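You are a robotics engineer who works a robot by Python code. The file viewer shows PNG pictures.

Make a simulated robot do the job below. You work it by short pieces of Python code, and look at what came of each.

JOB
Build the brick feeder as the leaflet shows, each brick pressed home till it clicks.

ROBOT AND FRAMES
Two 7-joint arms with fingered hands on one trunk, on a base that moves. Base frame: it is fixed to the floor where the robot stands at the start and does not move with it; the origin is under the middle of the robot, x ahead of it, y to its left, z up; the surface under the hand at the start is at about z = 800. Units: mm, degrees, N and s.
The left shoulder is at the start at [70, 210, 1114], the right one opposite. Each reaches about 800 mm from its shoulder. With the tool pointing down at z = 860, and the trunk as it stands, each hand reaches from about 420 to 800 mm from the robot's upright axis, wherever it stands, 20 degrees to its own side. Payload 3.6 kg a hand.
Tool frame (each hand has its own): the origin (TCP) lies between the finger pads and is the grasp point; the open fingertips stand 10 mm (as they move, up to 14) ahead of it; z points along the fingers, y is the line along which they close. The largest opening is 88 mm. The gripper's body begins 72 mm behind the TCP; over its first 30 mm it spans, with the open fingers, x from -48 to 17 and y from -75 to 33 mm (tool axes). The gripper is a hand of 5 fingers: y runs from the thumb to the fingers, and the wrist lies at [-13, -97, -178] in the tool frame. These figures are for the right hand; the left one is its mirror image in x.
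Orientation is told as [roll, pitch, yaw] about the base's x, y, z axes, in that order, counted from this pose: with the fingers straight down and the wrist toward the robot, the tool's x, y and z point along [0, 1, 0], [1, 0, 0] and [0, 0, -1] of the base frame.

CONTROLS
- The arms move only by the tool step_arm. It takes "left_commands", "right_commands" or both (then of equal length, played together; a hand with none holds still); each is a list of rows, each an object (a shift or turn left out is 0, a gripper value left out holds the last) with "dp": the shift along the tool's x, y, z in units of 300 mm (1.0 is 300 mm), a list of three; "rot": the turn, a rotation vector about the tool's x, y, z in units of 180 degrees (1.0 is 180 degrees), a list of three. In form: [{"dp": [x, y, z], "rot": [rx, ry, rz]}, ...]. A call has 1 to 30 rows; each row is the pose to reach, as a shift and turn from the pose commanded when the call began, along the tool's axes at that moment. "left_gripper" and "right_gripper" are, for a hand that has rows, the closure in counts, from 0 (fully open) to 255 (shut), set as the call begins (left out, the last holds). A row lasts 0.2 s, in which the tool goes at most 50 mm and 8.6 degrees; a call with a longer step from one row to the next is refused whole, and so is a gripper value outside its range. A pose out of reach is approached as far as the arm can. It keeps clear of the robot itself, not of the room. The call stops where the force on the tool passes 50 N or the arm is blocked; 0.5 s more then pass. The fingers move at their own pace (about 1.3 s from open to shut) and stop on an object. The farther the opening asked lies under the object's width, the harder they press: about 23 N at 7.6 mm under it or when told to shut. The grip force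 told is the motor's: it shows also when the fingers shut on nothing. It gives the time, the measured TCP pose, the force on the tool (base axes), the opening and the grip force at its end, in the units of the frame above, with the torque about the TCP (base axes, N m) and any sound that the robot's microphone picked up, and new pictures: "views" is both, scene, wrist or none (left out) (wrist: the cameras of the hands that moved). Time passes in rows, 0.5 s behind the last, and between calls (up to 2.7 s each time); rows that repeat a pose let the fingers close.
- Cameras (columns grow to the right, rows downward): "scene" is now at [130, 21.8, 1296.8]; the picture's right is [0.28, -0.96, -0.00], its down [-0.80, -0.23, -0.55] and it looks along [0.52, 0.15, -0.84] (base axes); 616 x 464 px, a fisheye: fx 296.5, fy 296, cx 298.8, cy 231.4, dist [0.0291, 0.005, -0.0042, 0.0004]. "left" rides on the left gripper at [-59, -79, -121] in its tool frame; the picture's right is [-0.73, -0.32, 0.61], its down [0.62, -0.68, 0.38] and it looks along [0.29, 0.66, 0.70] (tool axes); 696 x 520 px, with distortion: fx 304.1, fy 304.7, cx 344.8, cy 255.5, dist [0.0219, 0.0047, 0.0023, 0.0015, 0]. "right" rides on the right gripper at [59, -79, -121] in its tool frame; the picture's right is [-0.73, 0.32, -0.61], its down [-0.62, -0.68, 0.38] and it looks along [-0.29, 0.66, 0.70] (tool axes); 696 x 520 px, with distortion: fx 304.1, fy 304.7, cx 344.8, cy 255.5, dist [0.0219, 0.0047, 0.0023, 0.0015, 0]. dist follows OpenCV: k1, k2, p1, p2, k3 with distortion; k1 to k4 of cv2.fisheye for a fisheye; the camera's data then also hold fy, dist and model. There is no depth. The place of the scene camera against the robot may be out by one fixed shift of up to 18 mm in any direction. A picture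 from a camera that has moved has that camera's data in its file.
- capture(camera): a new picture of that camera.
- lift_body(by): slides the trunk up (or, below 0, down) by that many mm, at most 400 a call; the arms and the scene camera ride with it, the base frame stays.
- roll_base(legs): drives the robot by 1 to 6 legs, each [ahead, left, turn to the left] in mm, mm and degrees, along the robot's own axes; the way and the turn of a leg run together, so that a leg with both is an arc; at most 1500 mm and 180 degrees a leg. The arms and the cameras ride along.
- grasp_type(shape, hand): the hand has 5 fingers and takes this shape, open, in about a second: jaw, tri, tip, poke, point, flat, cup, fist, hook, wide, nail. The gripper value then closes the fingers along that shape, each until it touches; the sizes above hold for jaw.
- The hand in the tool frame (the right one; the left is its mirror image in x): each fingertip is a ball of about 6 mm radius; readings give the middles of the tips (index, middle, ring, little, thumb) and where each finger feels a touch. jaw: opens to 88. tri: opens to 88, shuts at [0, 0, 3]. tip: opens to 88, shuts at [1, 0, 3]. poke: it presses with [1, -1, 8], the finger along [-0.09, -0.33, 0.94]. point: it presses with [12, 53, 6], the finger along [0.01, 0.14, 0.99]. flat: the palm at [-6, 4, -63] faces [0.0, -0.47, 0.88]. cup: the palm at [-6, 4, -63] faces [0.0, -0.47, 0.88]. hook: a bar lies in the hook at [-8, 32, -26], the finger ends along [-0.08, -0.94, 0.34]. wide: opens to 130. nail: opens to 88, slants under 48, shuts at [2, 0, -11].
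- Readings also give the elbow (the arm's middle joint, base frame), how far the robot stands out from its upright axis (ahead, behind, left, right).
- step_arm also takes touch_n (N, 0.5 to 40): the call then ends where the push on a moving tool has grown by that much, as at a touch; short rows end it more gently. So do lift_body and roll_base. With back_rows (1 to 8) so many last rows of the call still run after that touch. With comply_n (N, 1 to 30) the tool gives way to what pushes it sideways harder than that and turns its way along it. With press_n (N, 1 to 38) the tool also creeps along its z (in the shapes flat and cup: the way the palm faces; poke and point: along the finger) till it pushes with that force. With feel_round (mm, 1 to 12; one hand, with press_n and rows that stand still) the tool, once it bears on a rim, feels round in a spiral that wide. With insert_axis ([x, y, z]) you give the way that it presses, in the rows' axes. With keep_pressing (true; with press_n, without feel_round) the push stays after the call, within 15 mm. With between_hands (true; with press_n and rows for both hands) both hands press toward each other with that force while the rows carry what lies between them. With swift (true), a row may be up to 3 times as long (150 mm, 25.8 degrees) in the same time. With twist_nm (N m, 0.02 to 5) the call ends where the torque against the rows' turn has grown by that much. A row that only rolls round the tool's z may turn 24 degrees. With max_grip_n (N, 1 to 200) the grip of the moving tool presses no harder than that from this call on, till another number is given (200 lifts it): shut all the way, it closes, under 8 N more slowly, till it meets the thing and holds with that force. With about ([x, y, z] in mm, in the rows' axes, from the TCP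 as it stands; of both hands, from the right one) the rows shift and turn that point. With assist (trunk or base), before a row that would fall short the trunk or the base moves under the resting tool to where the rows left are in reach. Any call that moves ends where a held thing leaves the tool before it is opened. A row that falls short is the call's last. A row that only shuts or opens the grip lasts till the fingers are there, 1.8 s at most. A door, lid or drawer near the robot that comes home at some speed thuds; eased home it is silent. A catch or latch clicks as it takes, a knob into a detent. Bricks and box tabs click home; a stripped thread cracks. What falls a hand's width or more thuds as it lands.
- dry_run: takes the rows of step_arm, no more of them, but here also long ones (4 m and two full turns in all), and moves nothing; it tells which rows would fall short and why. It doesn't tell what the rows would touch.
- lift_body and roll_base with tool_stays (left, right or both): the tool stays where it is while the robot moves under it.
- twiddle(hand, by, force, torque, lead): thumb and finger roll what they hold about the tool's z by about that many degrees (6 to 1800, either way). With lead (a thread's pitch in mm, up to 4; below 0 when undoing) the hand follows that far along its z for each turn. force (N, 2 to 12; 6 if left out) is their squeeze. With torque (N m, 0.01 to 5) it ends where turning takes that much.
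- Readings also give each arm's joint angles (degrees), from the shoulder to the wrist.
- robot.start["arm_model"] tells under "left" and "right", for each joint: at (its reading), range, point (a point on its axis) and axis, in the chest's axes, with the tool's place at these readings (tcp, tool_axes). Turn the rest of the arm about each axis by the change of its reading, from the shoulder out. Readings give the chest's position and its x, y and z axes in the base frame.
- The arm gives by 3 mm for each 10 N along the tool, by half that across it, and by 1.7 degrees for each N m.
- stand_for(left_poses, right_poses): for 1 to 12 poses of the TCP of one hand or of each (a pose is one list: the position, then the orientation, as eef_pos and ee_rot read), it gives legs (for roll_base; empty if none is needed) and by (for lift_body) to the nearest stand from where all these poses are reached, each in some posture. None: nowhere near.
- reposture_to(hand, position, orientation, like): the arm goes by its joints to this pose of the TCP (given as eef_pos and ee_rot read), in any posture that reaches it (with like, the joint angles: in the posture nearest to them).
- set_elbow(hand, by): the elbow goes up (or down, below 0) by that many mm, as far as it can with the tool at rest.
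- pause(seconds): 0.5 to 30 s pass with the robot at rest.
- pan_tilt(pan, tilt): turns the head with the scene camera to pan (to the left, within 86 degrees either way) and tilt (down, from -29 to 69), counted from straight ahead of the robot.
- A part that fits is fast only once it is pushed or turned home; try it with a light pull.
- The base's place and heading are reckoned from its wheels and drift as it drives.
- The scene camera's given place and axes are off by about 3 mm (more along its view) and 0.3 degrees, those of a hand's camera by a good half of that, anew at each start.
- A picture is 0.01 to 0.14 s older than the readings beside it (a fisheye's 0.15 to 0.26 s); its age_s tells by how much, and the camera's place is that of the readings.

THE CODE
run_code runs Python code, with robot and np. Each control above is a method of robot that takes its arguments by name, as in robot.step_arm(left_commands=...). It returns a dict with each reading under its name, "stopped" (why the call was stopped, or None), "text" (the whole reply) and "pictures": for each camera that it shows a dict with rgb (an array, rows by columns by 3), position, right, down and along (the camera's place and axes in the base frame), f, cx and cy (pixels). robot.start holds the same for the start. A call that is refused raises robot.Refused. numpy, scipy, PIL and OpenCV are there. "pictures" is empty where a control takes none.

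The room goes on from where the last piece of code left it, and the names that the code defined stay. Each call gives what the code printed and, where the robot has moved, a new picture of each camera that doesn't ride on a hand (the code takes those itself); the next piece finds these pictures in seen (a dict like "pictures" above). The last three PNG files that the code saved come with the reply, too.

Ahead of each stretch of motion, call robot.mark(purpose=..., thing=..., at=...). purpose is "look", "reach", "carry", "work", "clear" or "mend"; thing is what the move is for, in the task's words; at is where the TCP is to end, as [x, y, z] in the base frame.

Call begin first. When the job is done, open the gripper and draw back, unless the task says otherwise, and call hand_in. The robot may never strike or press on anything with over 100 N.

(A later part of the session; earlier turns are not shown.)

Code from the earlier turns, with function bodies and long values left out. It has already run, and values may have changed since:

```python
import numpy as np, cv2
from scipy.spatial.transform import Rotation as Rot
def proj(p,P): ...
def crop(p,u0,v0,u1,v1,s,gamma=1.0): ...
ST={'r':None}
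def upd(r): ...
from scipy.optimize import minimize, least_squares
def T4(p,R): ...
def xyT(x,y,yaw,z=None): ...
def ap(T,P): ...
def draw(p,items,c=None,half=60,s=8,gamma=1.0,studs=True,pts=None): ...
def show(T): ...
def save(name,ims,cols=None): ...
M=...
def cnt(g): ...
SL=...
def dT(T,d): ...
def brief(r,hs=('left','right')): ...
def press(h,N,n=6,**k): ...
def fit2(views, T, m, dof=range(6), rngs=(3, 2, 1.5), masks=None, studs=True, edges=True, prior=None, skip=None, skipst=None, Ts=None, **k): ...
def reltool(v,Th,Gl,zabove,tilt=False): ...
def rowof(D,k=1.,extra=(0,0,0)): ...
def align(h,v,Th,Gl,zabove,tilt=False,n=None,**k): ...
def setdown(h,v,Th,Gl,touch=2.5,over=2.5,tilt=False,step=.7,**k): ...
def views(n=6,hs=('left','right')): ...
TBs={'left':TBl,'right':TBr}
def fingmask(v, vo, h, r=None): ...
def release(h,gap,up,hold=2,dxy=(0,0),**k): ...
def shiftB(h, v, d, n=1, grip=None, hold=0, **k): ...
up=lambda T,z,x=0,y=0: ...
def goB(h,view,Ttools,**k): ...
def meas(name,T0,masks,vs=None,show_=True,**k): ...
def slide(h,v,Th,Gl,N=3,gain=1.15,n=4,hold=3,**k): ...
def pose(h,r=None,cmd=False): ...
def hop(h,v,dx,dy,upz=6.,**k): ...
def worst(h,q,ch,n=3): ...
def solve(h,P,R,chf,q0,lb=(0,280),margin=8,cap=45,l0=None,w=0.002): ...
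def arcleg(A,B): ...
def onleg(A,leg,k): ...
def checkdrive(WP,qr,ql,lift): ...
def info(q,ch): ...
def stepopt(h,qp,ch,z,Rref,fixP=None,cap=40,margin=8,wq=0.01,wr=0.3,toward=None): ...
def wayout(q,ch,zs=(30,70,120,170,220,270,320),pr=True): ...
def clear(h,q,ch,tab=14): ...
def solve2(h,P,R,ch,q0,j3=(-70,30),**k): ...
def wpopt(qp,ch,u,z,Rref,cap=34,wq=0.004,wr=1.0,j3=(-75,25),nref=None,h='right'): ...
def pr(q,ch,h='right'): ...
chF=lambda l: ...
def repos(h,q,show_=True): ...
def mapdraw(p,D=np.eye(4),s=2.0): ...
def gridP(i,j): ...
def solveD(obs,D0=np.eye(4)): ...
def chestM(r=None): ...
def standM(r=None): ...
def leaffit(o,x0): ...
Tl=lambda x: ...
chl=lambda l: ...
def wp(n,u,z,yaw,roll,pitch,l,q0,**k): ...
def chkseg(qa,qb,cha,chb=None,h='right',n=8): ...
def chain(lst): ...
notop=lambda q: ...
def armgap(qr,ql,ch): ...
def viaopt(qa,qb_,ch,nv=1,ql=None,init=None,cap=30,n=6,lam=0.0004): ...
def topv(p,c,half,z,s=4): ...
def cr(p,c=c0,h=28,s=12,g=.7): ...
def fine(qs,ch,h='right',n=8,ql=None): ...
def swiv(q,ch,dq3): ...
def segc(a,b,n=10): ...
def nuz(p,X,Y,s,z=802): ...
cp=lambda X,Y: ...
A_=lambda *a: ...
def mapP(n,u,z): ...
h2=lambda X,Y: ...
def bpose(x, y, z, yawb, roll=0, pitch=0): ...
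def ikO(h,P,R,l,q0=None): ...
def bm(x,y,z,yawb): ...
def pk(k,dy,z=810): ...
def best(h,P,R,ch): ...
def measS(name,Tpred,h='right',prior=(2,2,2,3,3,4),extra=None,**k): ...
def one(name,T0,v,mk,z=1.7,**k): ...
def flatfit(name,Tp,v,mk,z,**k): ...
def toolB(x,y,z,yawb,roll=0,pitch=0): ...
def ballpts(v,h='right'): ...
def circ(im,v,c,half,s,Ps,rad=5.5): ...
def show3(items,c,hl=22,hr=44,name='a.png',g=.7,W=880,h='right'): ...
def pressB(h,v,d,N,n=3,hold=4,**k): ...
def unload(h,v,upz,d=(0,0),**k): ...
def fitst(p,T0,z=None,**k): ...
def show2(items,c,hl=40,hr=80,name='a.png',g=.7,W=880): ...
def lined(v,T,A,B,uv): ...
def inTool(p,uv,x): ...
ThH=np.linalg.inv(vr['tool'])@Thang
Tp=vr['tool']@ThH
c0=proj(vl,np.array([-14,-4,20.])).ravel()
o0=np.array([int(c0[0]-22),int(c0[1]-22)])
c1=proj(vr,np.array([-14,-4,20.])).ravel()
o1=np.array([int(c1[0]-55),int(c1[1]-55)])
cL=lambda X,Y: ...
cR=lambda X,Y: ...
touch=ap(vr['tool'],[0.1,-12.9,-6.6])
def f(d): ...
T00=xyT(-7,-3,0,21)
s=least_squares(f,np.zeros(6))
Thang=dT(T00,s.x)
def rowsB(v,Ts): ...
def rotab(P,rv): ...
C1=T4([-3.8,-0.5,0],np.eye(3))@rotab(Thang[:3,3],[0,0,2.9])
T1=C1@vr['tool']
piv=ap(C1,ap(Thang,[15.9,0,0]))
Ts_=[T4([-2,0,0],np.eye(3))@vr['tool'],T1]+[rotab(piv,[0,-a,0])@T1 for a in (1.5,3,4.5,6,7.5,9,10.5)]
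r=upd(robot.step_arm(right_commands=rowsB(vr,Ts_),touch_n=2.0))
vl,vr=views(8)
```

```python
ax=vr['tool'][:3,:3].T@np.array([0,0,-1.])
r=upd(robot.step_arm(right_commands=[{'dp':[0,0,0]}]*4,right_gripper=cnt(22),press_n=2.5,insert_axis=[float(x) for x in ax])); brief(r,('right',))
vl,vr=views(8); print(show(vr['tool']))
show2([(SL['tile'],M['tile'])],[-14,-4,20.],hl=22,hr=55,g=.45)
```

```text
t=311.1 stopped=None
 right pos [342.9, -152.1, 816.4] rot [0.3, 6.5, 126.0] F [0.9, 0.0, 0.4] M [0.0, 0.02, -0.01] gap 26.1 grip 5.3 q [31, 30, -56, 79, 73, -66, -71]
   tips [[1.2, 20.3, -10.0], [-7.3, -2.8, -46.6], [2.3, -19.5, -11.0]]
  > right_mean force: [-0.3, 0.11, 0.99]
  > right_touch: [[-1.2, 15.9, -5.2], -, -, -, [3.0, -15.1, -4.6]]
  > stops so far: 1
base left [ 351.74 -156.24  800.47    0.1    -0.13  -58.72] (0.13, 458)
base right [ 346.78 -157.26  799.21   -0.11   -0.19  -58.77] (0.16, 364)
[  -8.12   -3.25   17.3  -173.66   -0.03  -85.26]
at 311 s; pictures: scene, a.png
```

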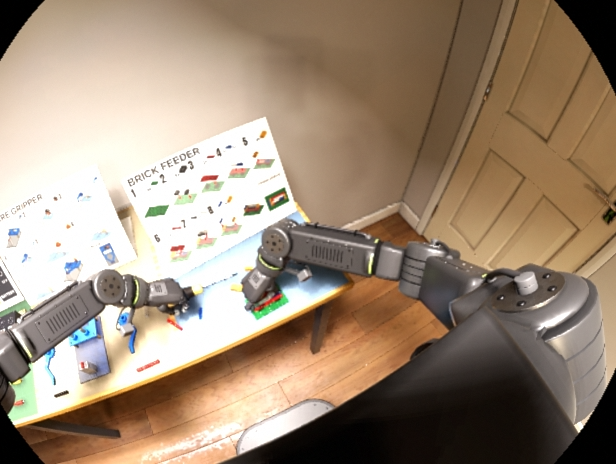

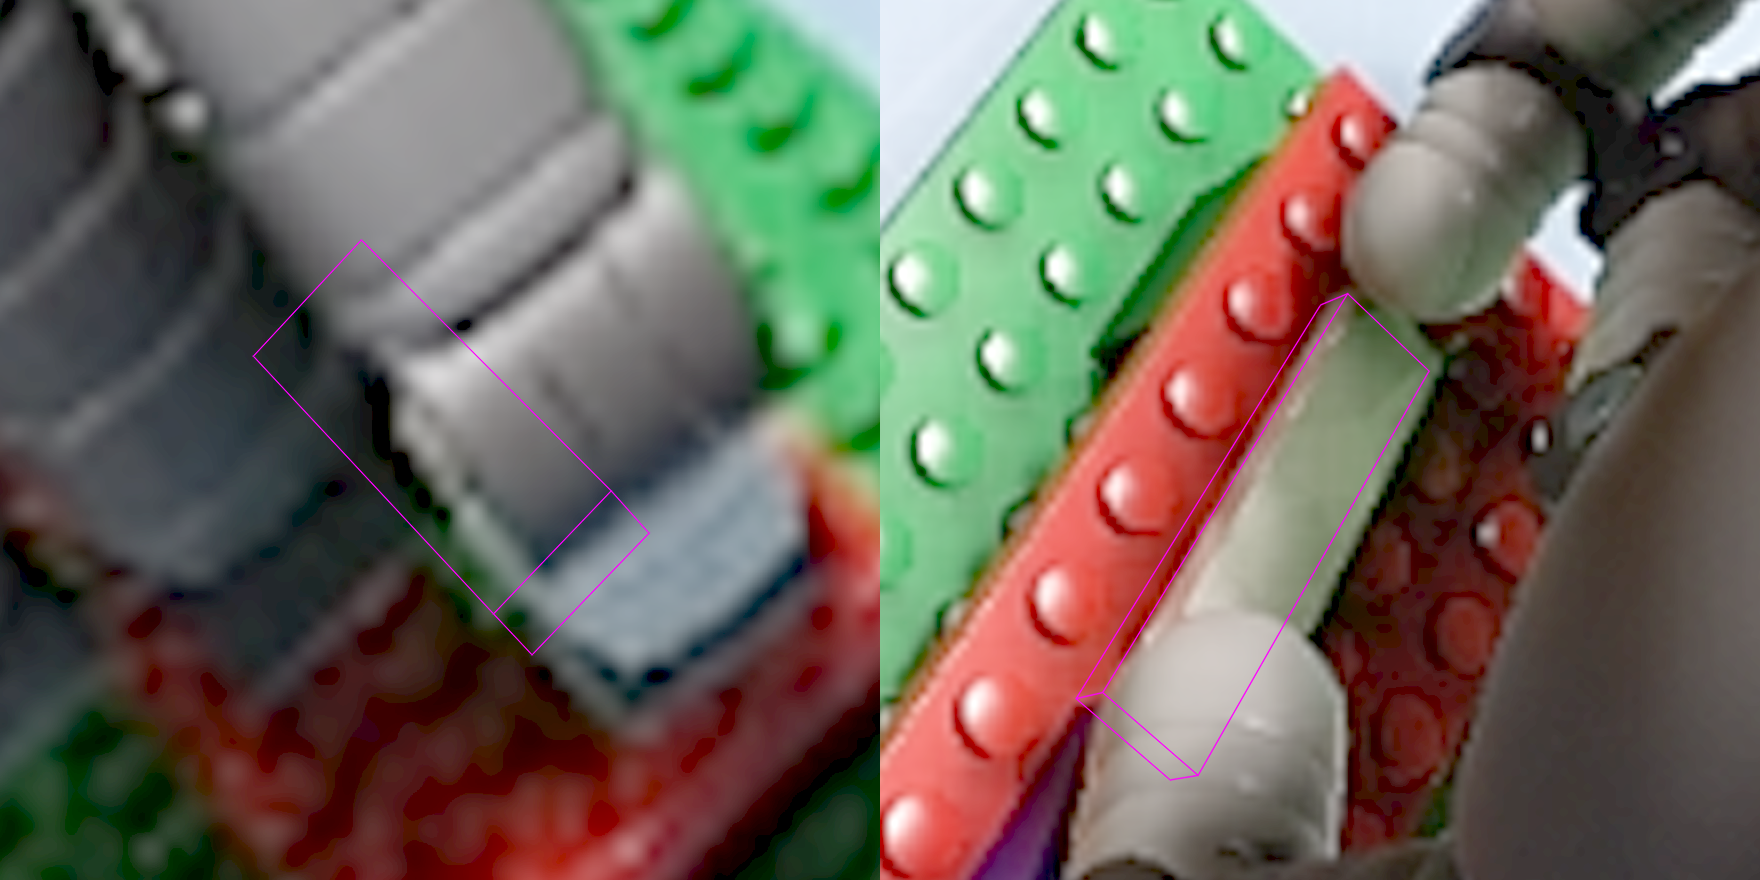

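```python
ax=[float(x) for x in vr['tool'][:3,:3].T@np.array([0,0,-1.])]
r=upd(robot.step_arm(right_commands=[{'dp':[0,0,0]}]*5,press_n=4,insert_axis=ax)); brief(r,('right',))
vl,vr=views(6); print(show(vr['tool']))
show2([(SL['tile'],M['tile'])],[-14,-4,20.],hl=22,hr=55,g=.45,name='a.png')
r=upd(robot.step_arm(right_commands=[{'dp':[0,0,0]}]*4,right_gripper=cnt(37),press_n=4,insert_axis=ax)); brief(r,('right',))
vl,vr=views(8); print(show(vr['tool']))
show2([(SL['tile'],M['tile'])],[-14,-4,20.],hl=22,hr=55,g=.45,name='b.png')
```

```text
t=312.2 stopped=None
 right pos [342.9, -151.7, 816.0] rot [0.2, 6.4, 126.0] F [0.4, 0.6, 4.6] M [0.0, 0.04, -0.02] gap 26.0 grip 5.2 q [31, 30, -56, 79, 73, -66, -71]
   tips [[2.0, 18.8, -10.2], [-7.0, -2.6, -47.4], [2.3, -19.5, -11.0]]
  > right_mean force: [0.18, -0.09, 2.76]
  > right_touch: [[-1.6, 15.8, -5.8], -, -, -, [3.4, -14.3, -5.1]]
  > stops so far: 1
base left [ 351.82 -156.34  800.47    0.1    -0.12  -58.76] (0.13, 458)
base right [ 346.83 -157.22  799.19   -0.08   -0.17  -58.77] (0.15, 360)
[  -8.38   -3.11   16.97 -173.73    0.    -85.27]
t=314.3 stopped=None
 right pos [343.0, -151.4, 816.2] rot [0.3, 6.6, 126.0] F [-0.1, 0.8, 2.9] M [0.02, 0.03, -0.02] gap 38.7 grip 0.0 q [31, 30, -56, 79, 73, -66, -71]
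   tips [[0.7, 25.4, -9.8], [-7.0, -2.6, -47.4], [0.4, -25.9, -10.8]]
  > right_mean force: [0.1, 0.56, 2.89]
  > right_touch: [[1.2, 26.6, -4.3], -, -, -, [1.8, -36.1, -7.8]]
  > stops so far: 1
base left [ 351.83 -156.8   800.27    0.09   -0.13  -58.51] (0.13, 450)
base right [ 346.29 -157.55  798.43   -0.12   -0.13  -58.42] (0.14, 349)
[  -8.59   -3.11   16.64 -173.65   -0.02  -85.49]
at 314 s; pictures: scene, a.png, b.png
```

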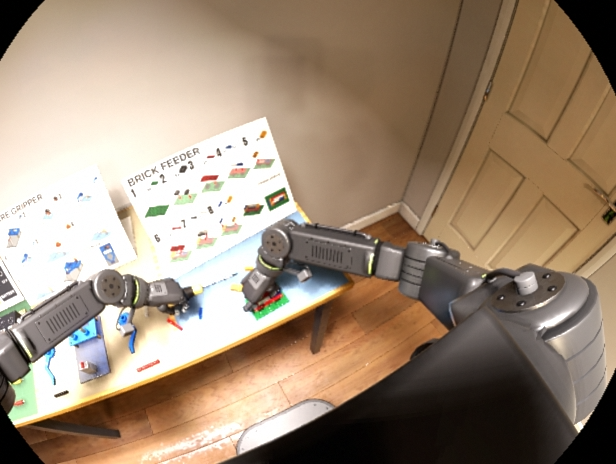

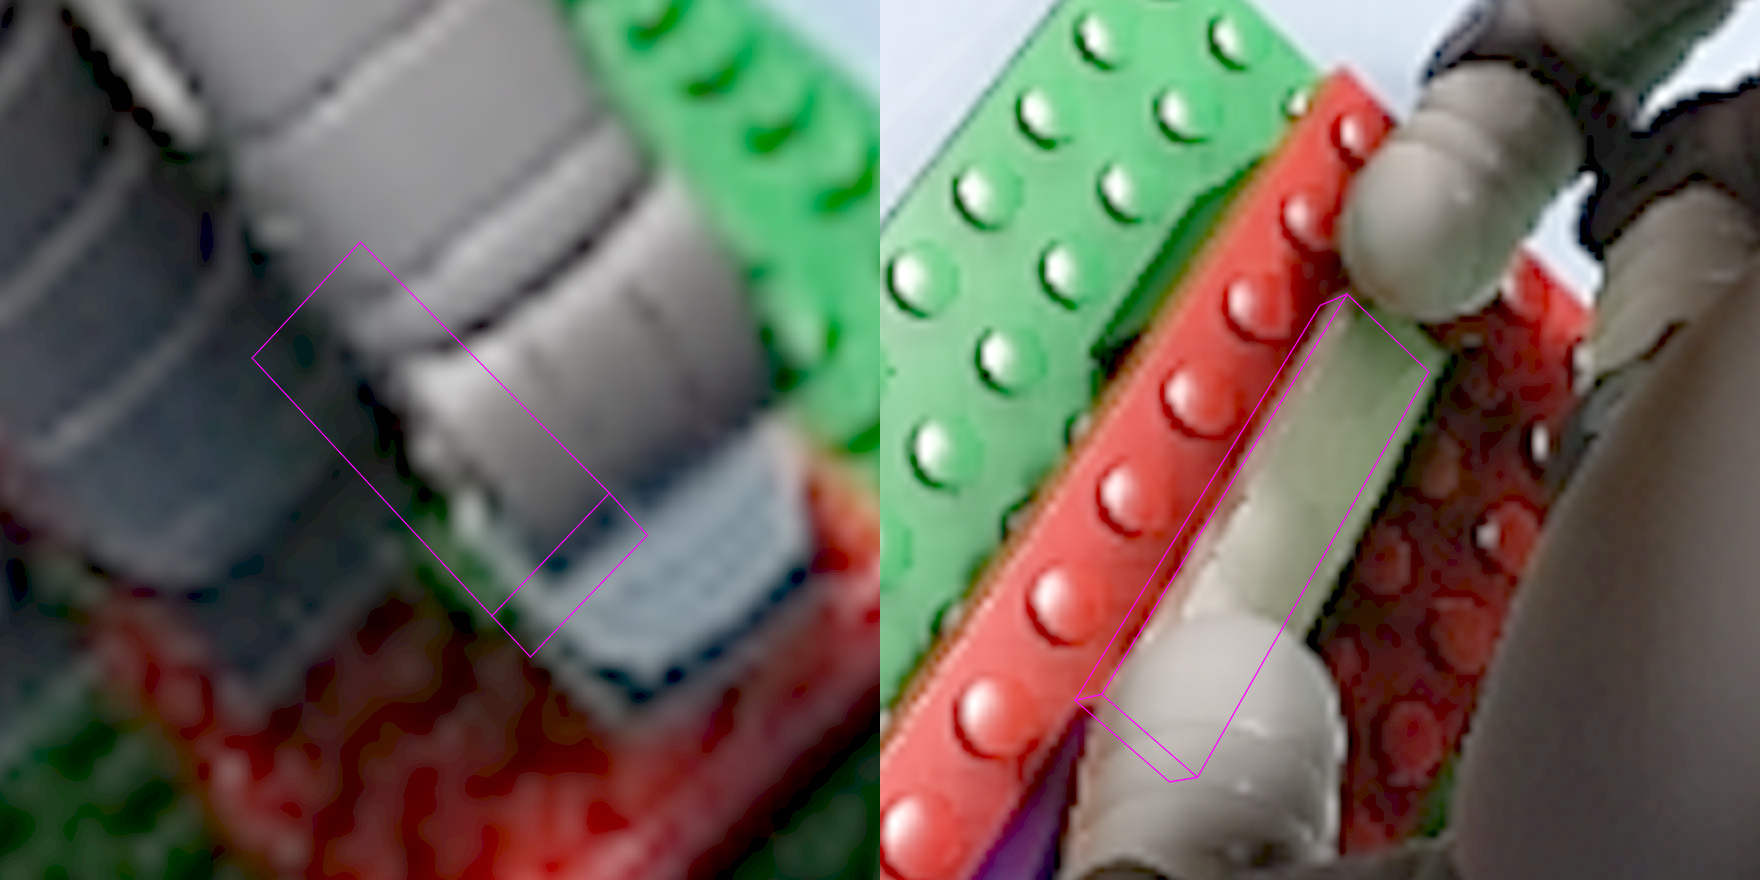

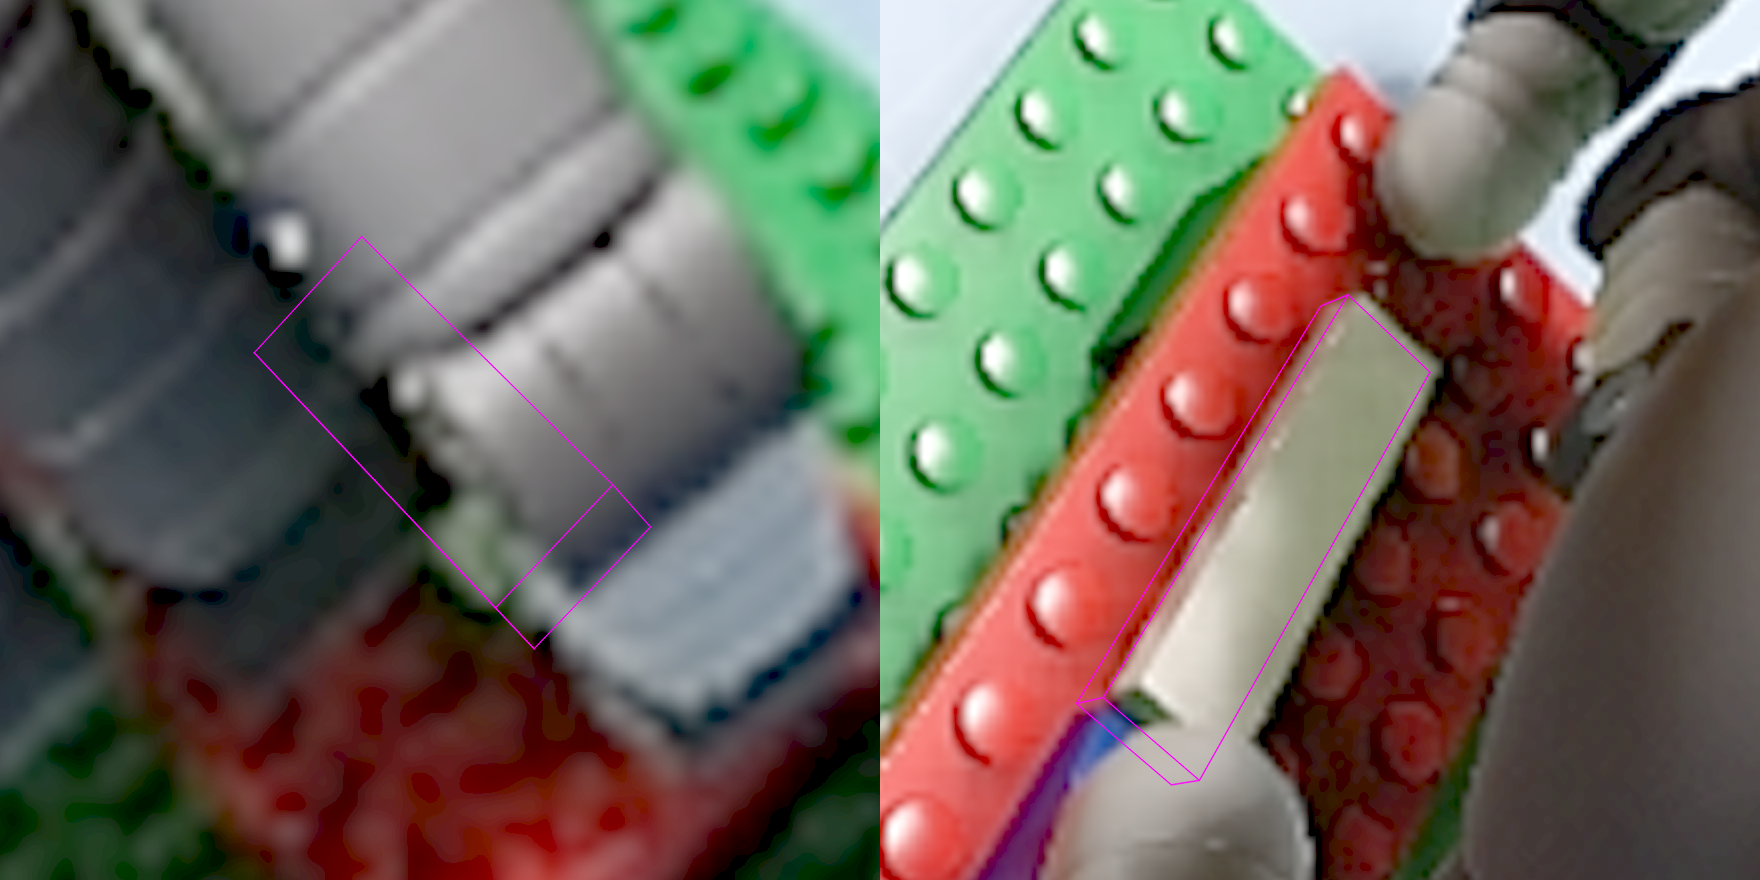

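```python
vl,vr=views(12)
mk_=fingmask(vr,vr,'right')
for nm,T0 in(('flat',SL['tile']@xyT(0,0.9,3,1.5)),('lip',dT(up(SL['tile'],2.2),np.array([0,0,0,0,-3.6,0.])))):
    T,e=fit2([vr],T0,M['tile'],dof=(0,1,5),rngs=(3,2,1.5),studs=False,inner=True,skip=notop,masks=[mk_]); print(nm,show(np.linalg.inv(SL['tile'])@T),e); globals()['T_'+nm]=T
c=proj(vr,np.array([-6,-4,20.])).ravel()
save('a.png',[draw(vr,[(T_flat,M['tile'])],c=c,half=40,s=11,gamma=.6),draw(vr,[(T_lip,M['tile'])],c=c,half=40,s=11,gamma=.6)])
save('b.png',[crop(vr,int(c[0])-40,int(c[1])-40,int(c[0])+40,int(c[1])+40,14,.6)])
```

```text
base left [ 351.8  -156.74  800.33    0.09   -0.14  -58.51] (0.13, 451)
base right [ 346.29 -157.55  798.45   -0.11   -0.13  -58.42] (0.14, 345)
flat [0.24 0.36 1.5  0.   0.   2.27] (0.22, 47)
lip [ 0.06  0.05  2.2   0.   -3.6   0.8 ] (0.23, 50)
at 314 s; pictures: a.png, b.png
```

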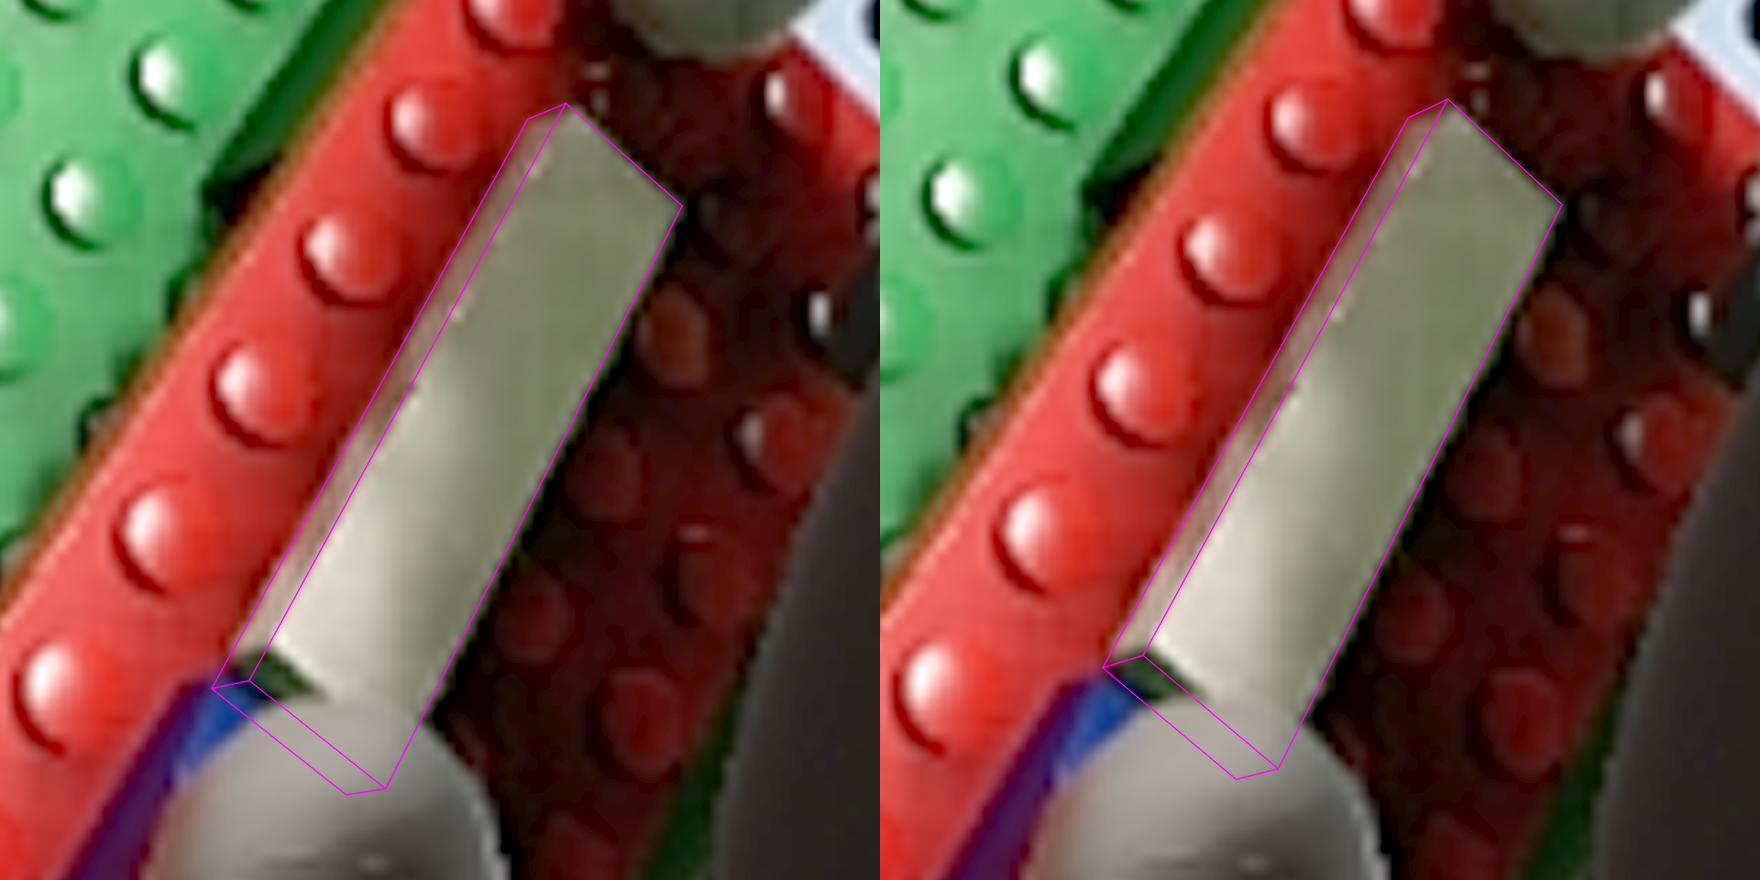

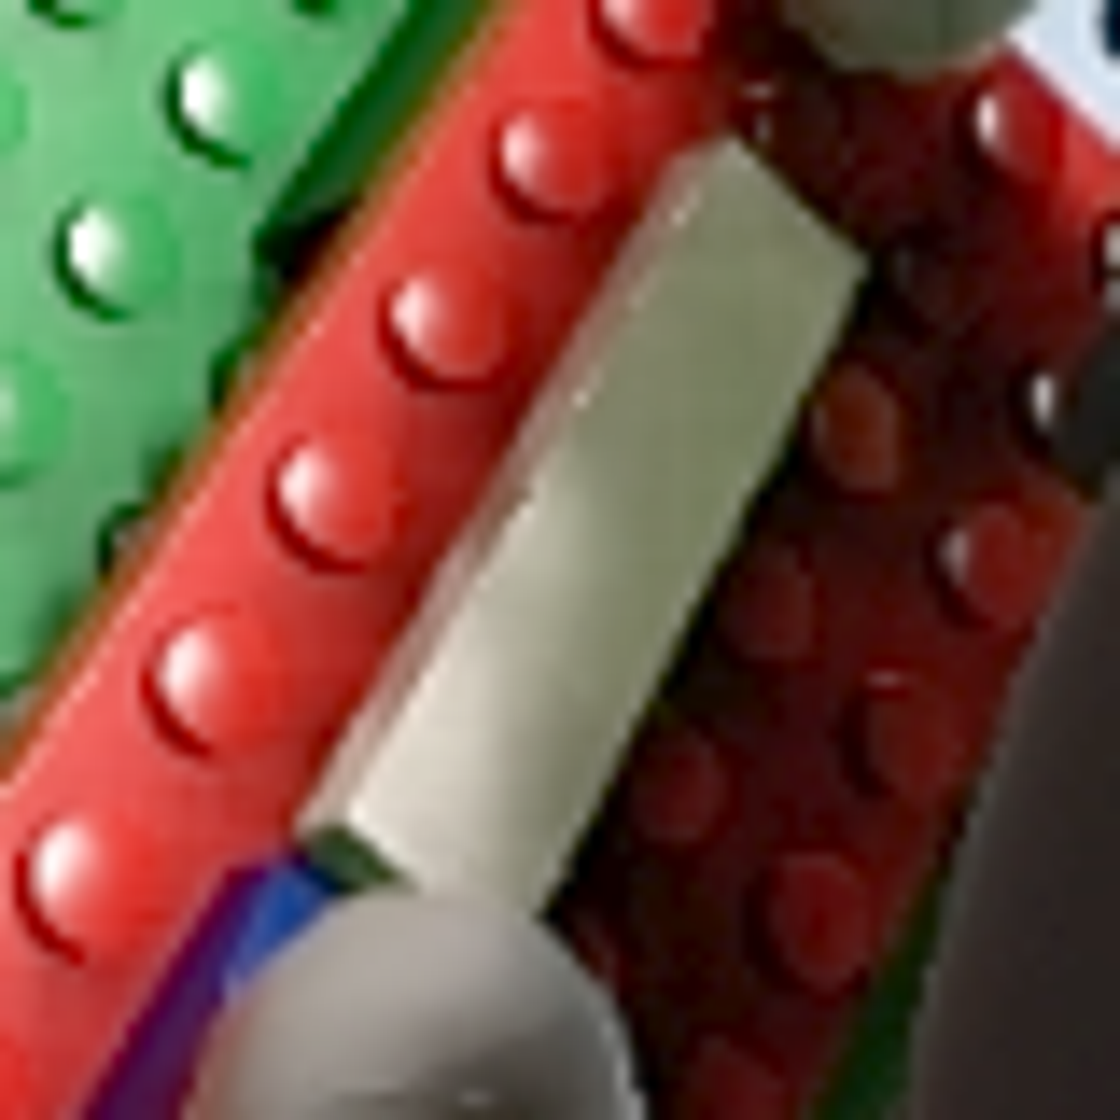

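```python
robot.mark(purpose='clear',thing='white 1x4 tile',at=[float(x) for x in ap(TBs['right'],[-8,-4,42])])
tgt=toolB(-9,-3.2,42,180)
cur=vr['tool']
Ts_=[up(cur,2.5),up(cur,6),up(cur,13),tgt]
r=upd(robot.step_arm(right_commands=rowsB(vr,Ts_),right_gripper=cnt(45))); brief(r,('right',))
r=upd(robot.grasp_type(shape='tip',hand='right')); brief(r,('right',))
vl,vr=views(12); print(show(vr['tool']))
Tq=measS('tile',T_lip,prior=(2,2,2,3,5,4),studs=False,skip=notop)
show2([(Tq,M['tile']),(SL['slope'],M['slope'])],[-6,-4,20.],hl=22,hr=44,g=.6)
```

```text
t=315.6 stopped=None
 right pos [342.6, -153.2, 839.7] rot [0.2, 0.1, 121.2] F [0.3, 0.4, 0.1] M [-0.02, -0.01, 0.01] gap 43.5 grip 0.1 q [29, 33, -52, 84, 78, -64, -70]
   tips [[0.6, 29.1, -10.3], [-6.8, -3.0, -40.5], [0.3, -28.6, -10.9]]
  > stops so far: 1
t=316.5 stopped=None
 right pos [342.8, -153.1, 839.4] rot [0.2, 0.1, 121.2] F [0.0, 0.0, -0.4] M [-0.01, -0.01, -0.02] gap 80.3 grip 0.0 q [29, 33, -52, 84, 78, -64, -70]
   tips [[0.0, 46.6, 2.9], [-6.8, -3.0, -40.5], [1.2, -48.5, 2.3]]
  > stops so far: 1
base left [ 351.48 -157.4   800.25    0.1    -0.2   -58.18] (0.12, 536)
base right [ 346.67 -157.65  799.3    -0.14   -0.15  -58.06] (0.13, 403)
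[ -8.18  -2.66  40.54 179.95   0.1  -90.51]
tile err [ 0.06 -0.02  2.51  0.7  -5.21 -0.27] (0.11, 58)  pred [ 0.06  0.05  2.2   0.   -3.6   0.8 ]
at 318 s; pictures: scene, a.png
```

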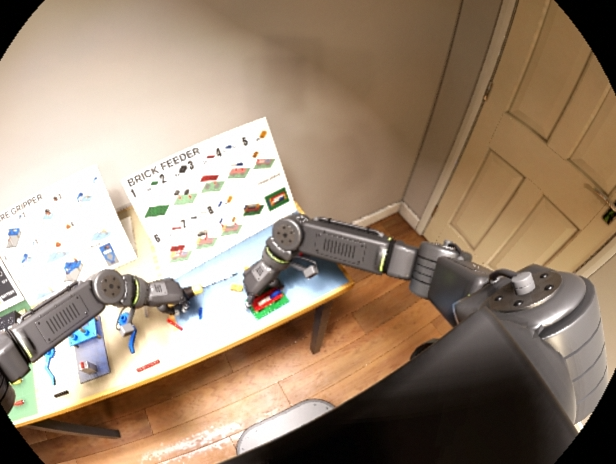

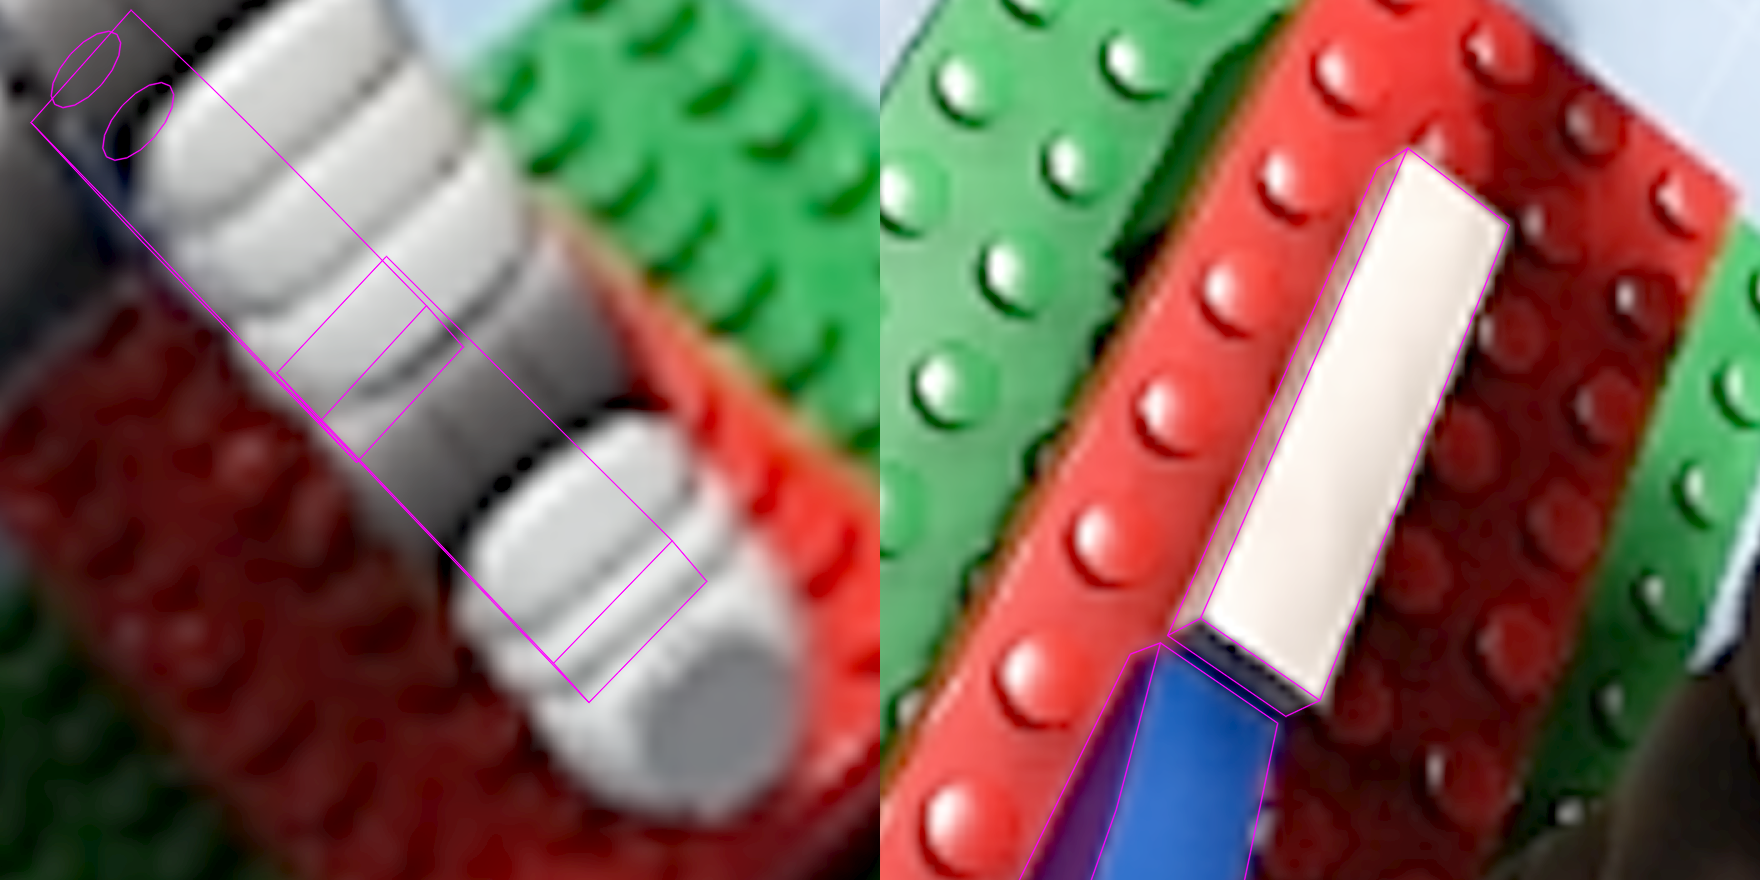

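```python
robot.mark(purpose='work',thing='press the white tile home',at=[float(x) for x in ap(TBs['right'],[-8,-4,30])])
r=shiftB('right',vr,(-0.5,-0.6,0.5),n=1,hold=5,grip=cnt(4))
r=pressB('right',vr,(0,0),3,n=1,hold=6)
vl,vr=views(10); print(show(vr['tool']),[p.round(1) for p in ballpts(vr)])
show3([(up(SL['tile'],1.2),M['tile'])],[-6,-4,22.],hl=22,hr=44,g=.6)
```

```text
t=320.8 stopped=None
 right pos [341.8, -151.3, 840.2] rot [0.2, 0.1, 121.2] F [-1.1, 0.0, 0.7] M [0.01, 0.02, 0.01] gap 3.2 grip 0.1 q [29, 33, -52, 84, 78, -64, -69]
   tips [[1.7, 7.6, 3.2], [-7.3, -3.1, -39.1], [0.0, -7.4, 2.8]]
  > right_mean force: [0.0, -0.25, 0.14]
  > stops so far: 1
t=322.5 stopped=None
 right pos [341.9, -151.1, 832.8] rot [0.2, 0.1, 121.2] F [-0.3, 0.1, 0.7] M [0.01, -0.01, 0.0] gap 3.2 grip 0.0 q [29, 33, -52, 82, 78, -64, -70]
   tips [[1.7, 7.6, 3.2], [-7.3, -3.1, -39.1], [0.0, -7.4, 2.8]]
  > right_mean force: [0.29, 0.2, -0.02]
  > stops so far: 1
base left [ 351.57 -157.43  800.18    0.09   -0.21  -58.2 ] (0.12, 511)
base right [ 346.23 -157.62  798.93   -0.15   -0.09  -58.15] (0.13, 429)
[ -8.91  -2.89  34.58 179.94   0.11 -90.47] [array([-16.5,  -4.5,  31.4]), array([-1.5, -2.9, 31.8])]
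at 323 s; pictures: scene, a.png
```

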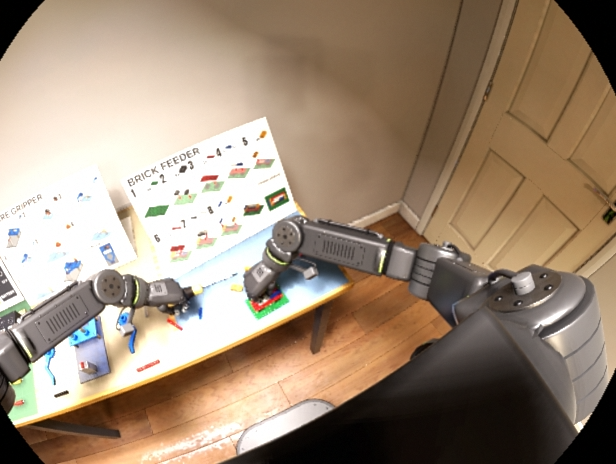

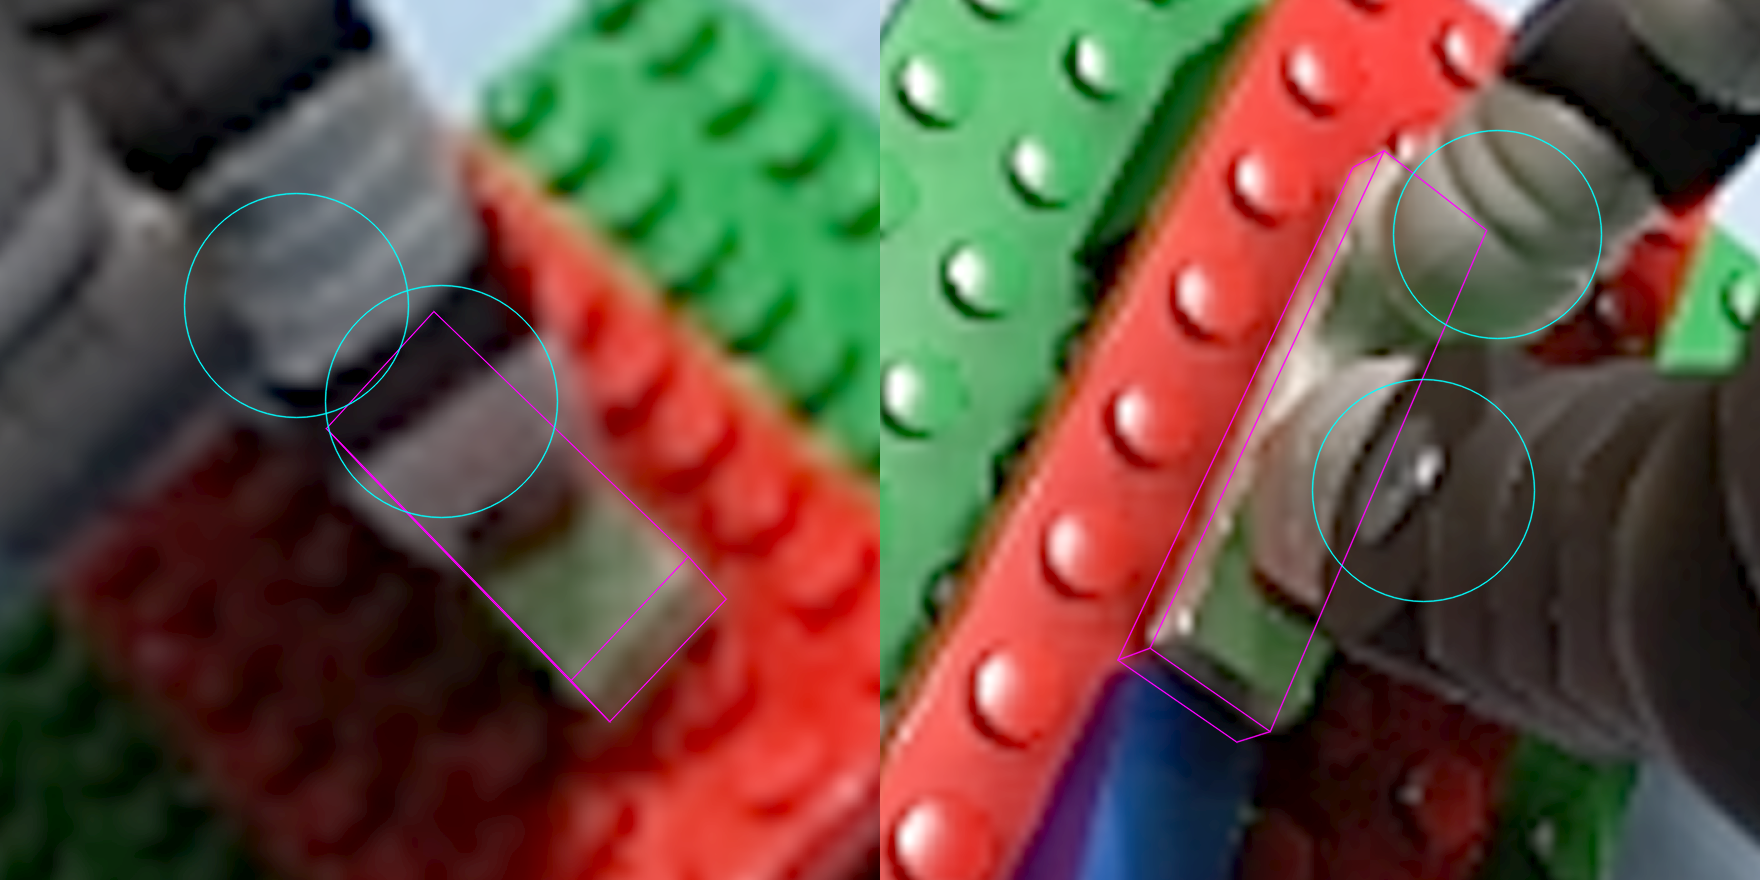

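```python
e=vr['tool'][:3,:3].T@np.array([-0.7,-0.2,0]); z={'dp':[0,0,0]}; s_={'dp':[float(x)/300 for x in e]}
r=upd(robot.step_arm(right_commands=[z]*3+[s_]*4,press_n=4)); brief(r,('right',))
vl,vr=views(10); print(show(vr['tool']),[p.round(1) for p in ballpts(vr)])
show2([(up(SL['tile'],1.2),M['tile'])],[-6,-4,22.],hl=22,hr=44,g=.6)
```

```text
t=324.1 stopped=None
 right pos [342.5, -150.4, 830.2] rot [0.2, 0.1, 121.2] F [-0.7, -0.7, 5.2] M [-0.02, 0.01, -0.03] gap 4.8 grip 0.0 q [29, 32, -52, 82, 78, -63, -71]
   tips [[1.7, 7.6, 3.2], [-7.3, -3.1, -39.1], [0.0, -7.4, 2.8]]
  > right_mean force: [0.44, -0.9, 5.09]
  > right_touch: [[3.4, 9.5, 10.2], -, -, -, [-1.3, -11.0, 9.6]]
  > stops so far: 1
base left [ 351.52 -157.44  800.25    0.1    -0.21  -58.26] (0.13, 522)
base right [ 346.13 -157.78  799.4    -0.21   -0.1   -58.24] (0.13, 411)
[ -9.35  -2.75  31.23 179.9    0.04 -90.48] [array([-17. ,  -4.4,  28. ]), array([-2. , -2.8, 28.4])]
at 324 s; pictures: scene, a.png
```

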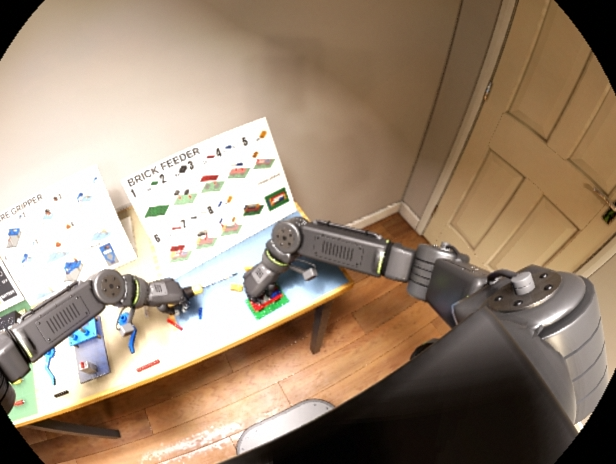

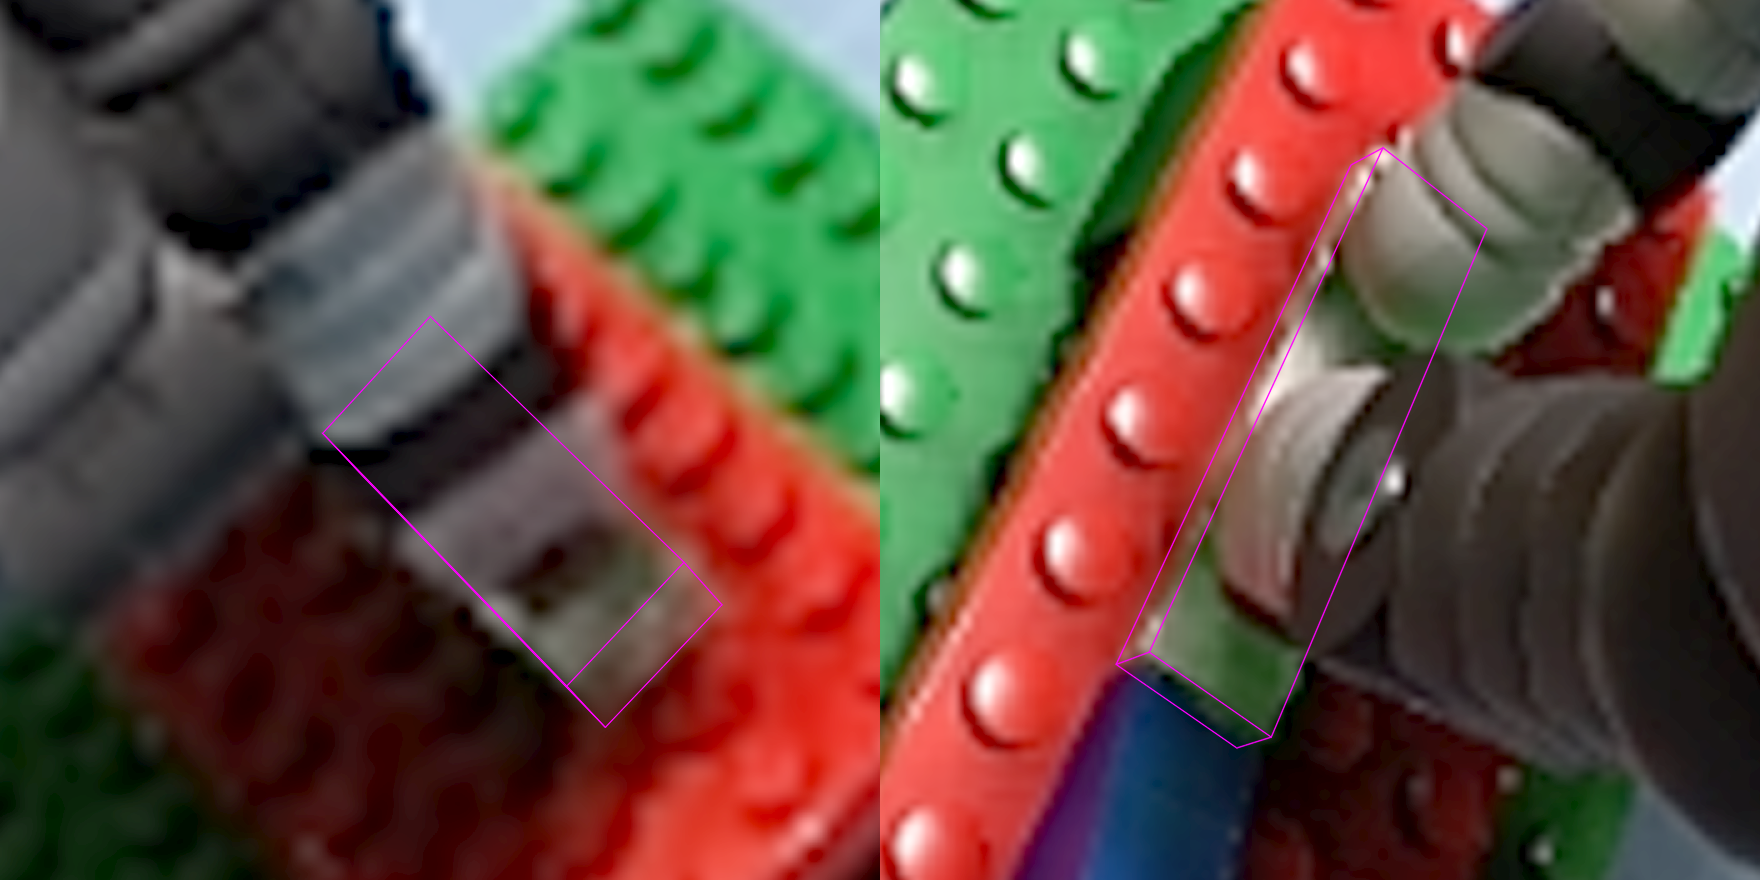

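```python
r=press('right',33,n=11)
vl,vr=views(8); print(show(vr['tool']))
show2([(SL['tile'],M['tile'])],[-6,-4,22.],hl=22,hr=44,g=.6)
```

```text
t=326.5 stopped=None
 right pos [342.9, -150.9, 828.8] rot [0.1, 0.2, 121.1] F [0.5, -6.6, 32.6] M [-0.26, -0.01, 0.02] gap 4.7 grip 0.1 q [29, 32, -52, 80, 78, -64, -72]
   tips [[1.7, 7.6, 3.2], [-7.3, -3.1, -39.1], [0.1, -7.5, 3.1]]
  > right_mean force: [-0.26, -3.58, 28.15]
  > right_touch: [[3.2, 10.0, 10.7], -, -, -, [2.7, -10.6, 9.2]]
  > heard: click
  > stops so far: 1
base left [ 351.26 -155.73  801.05    0.09   -0.15  -58.04] (0.13, 515)
base right [ 346.   -158.11  799.41   -0.17   -0.09  -58.15] (0.12, 403)
[  -8.99   -2.52   30.   -179.98    0.23  -90.56]
at 327 s; pictures: scene, a.png
```

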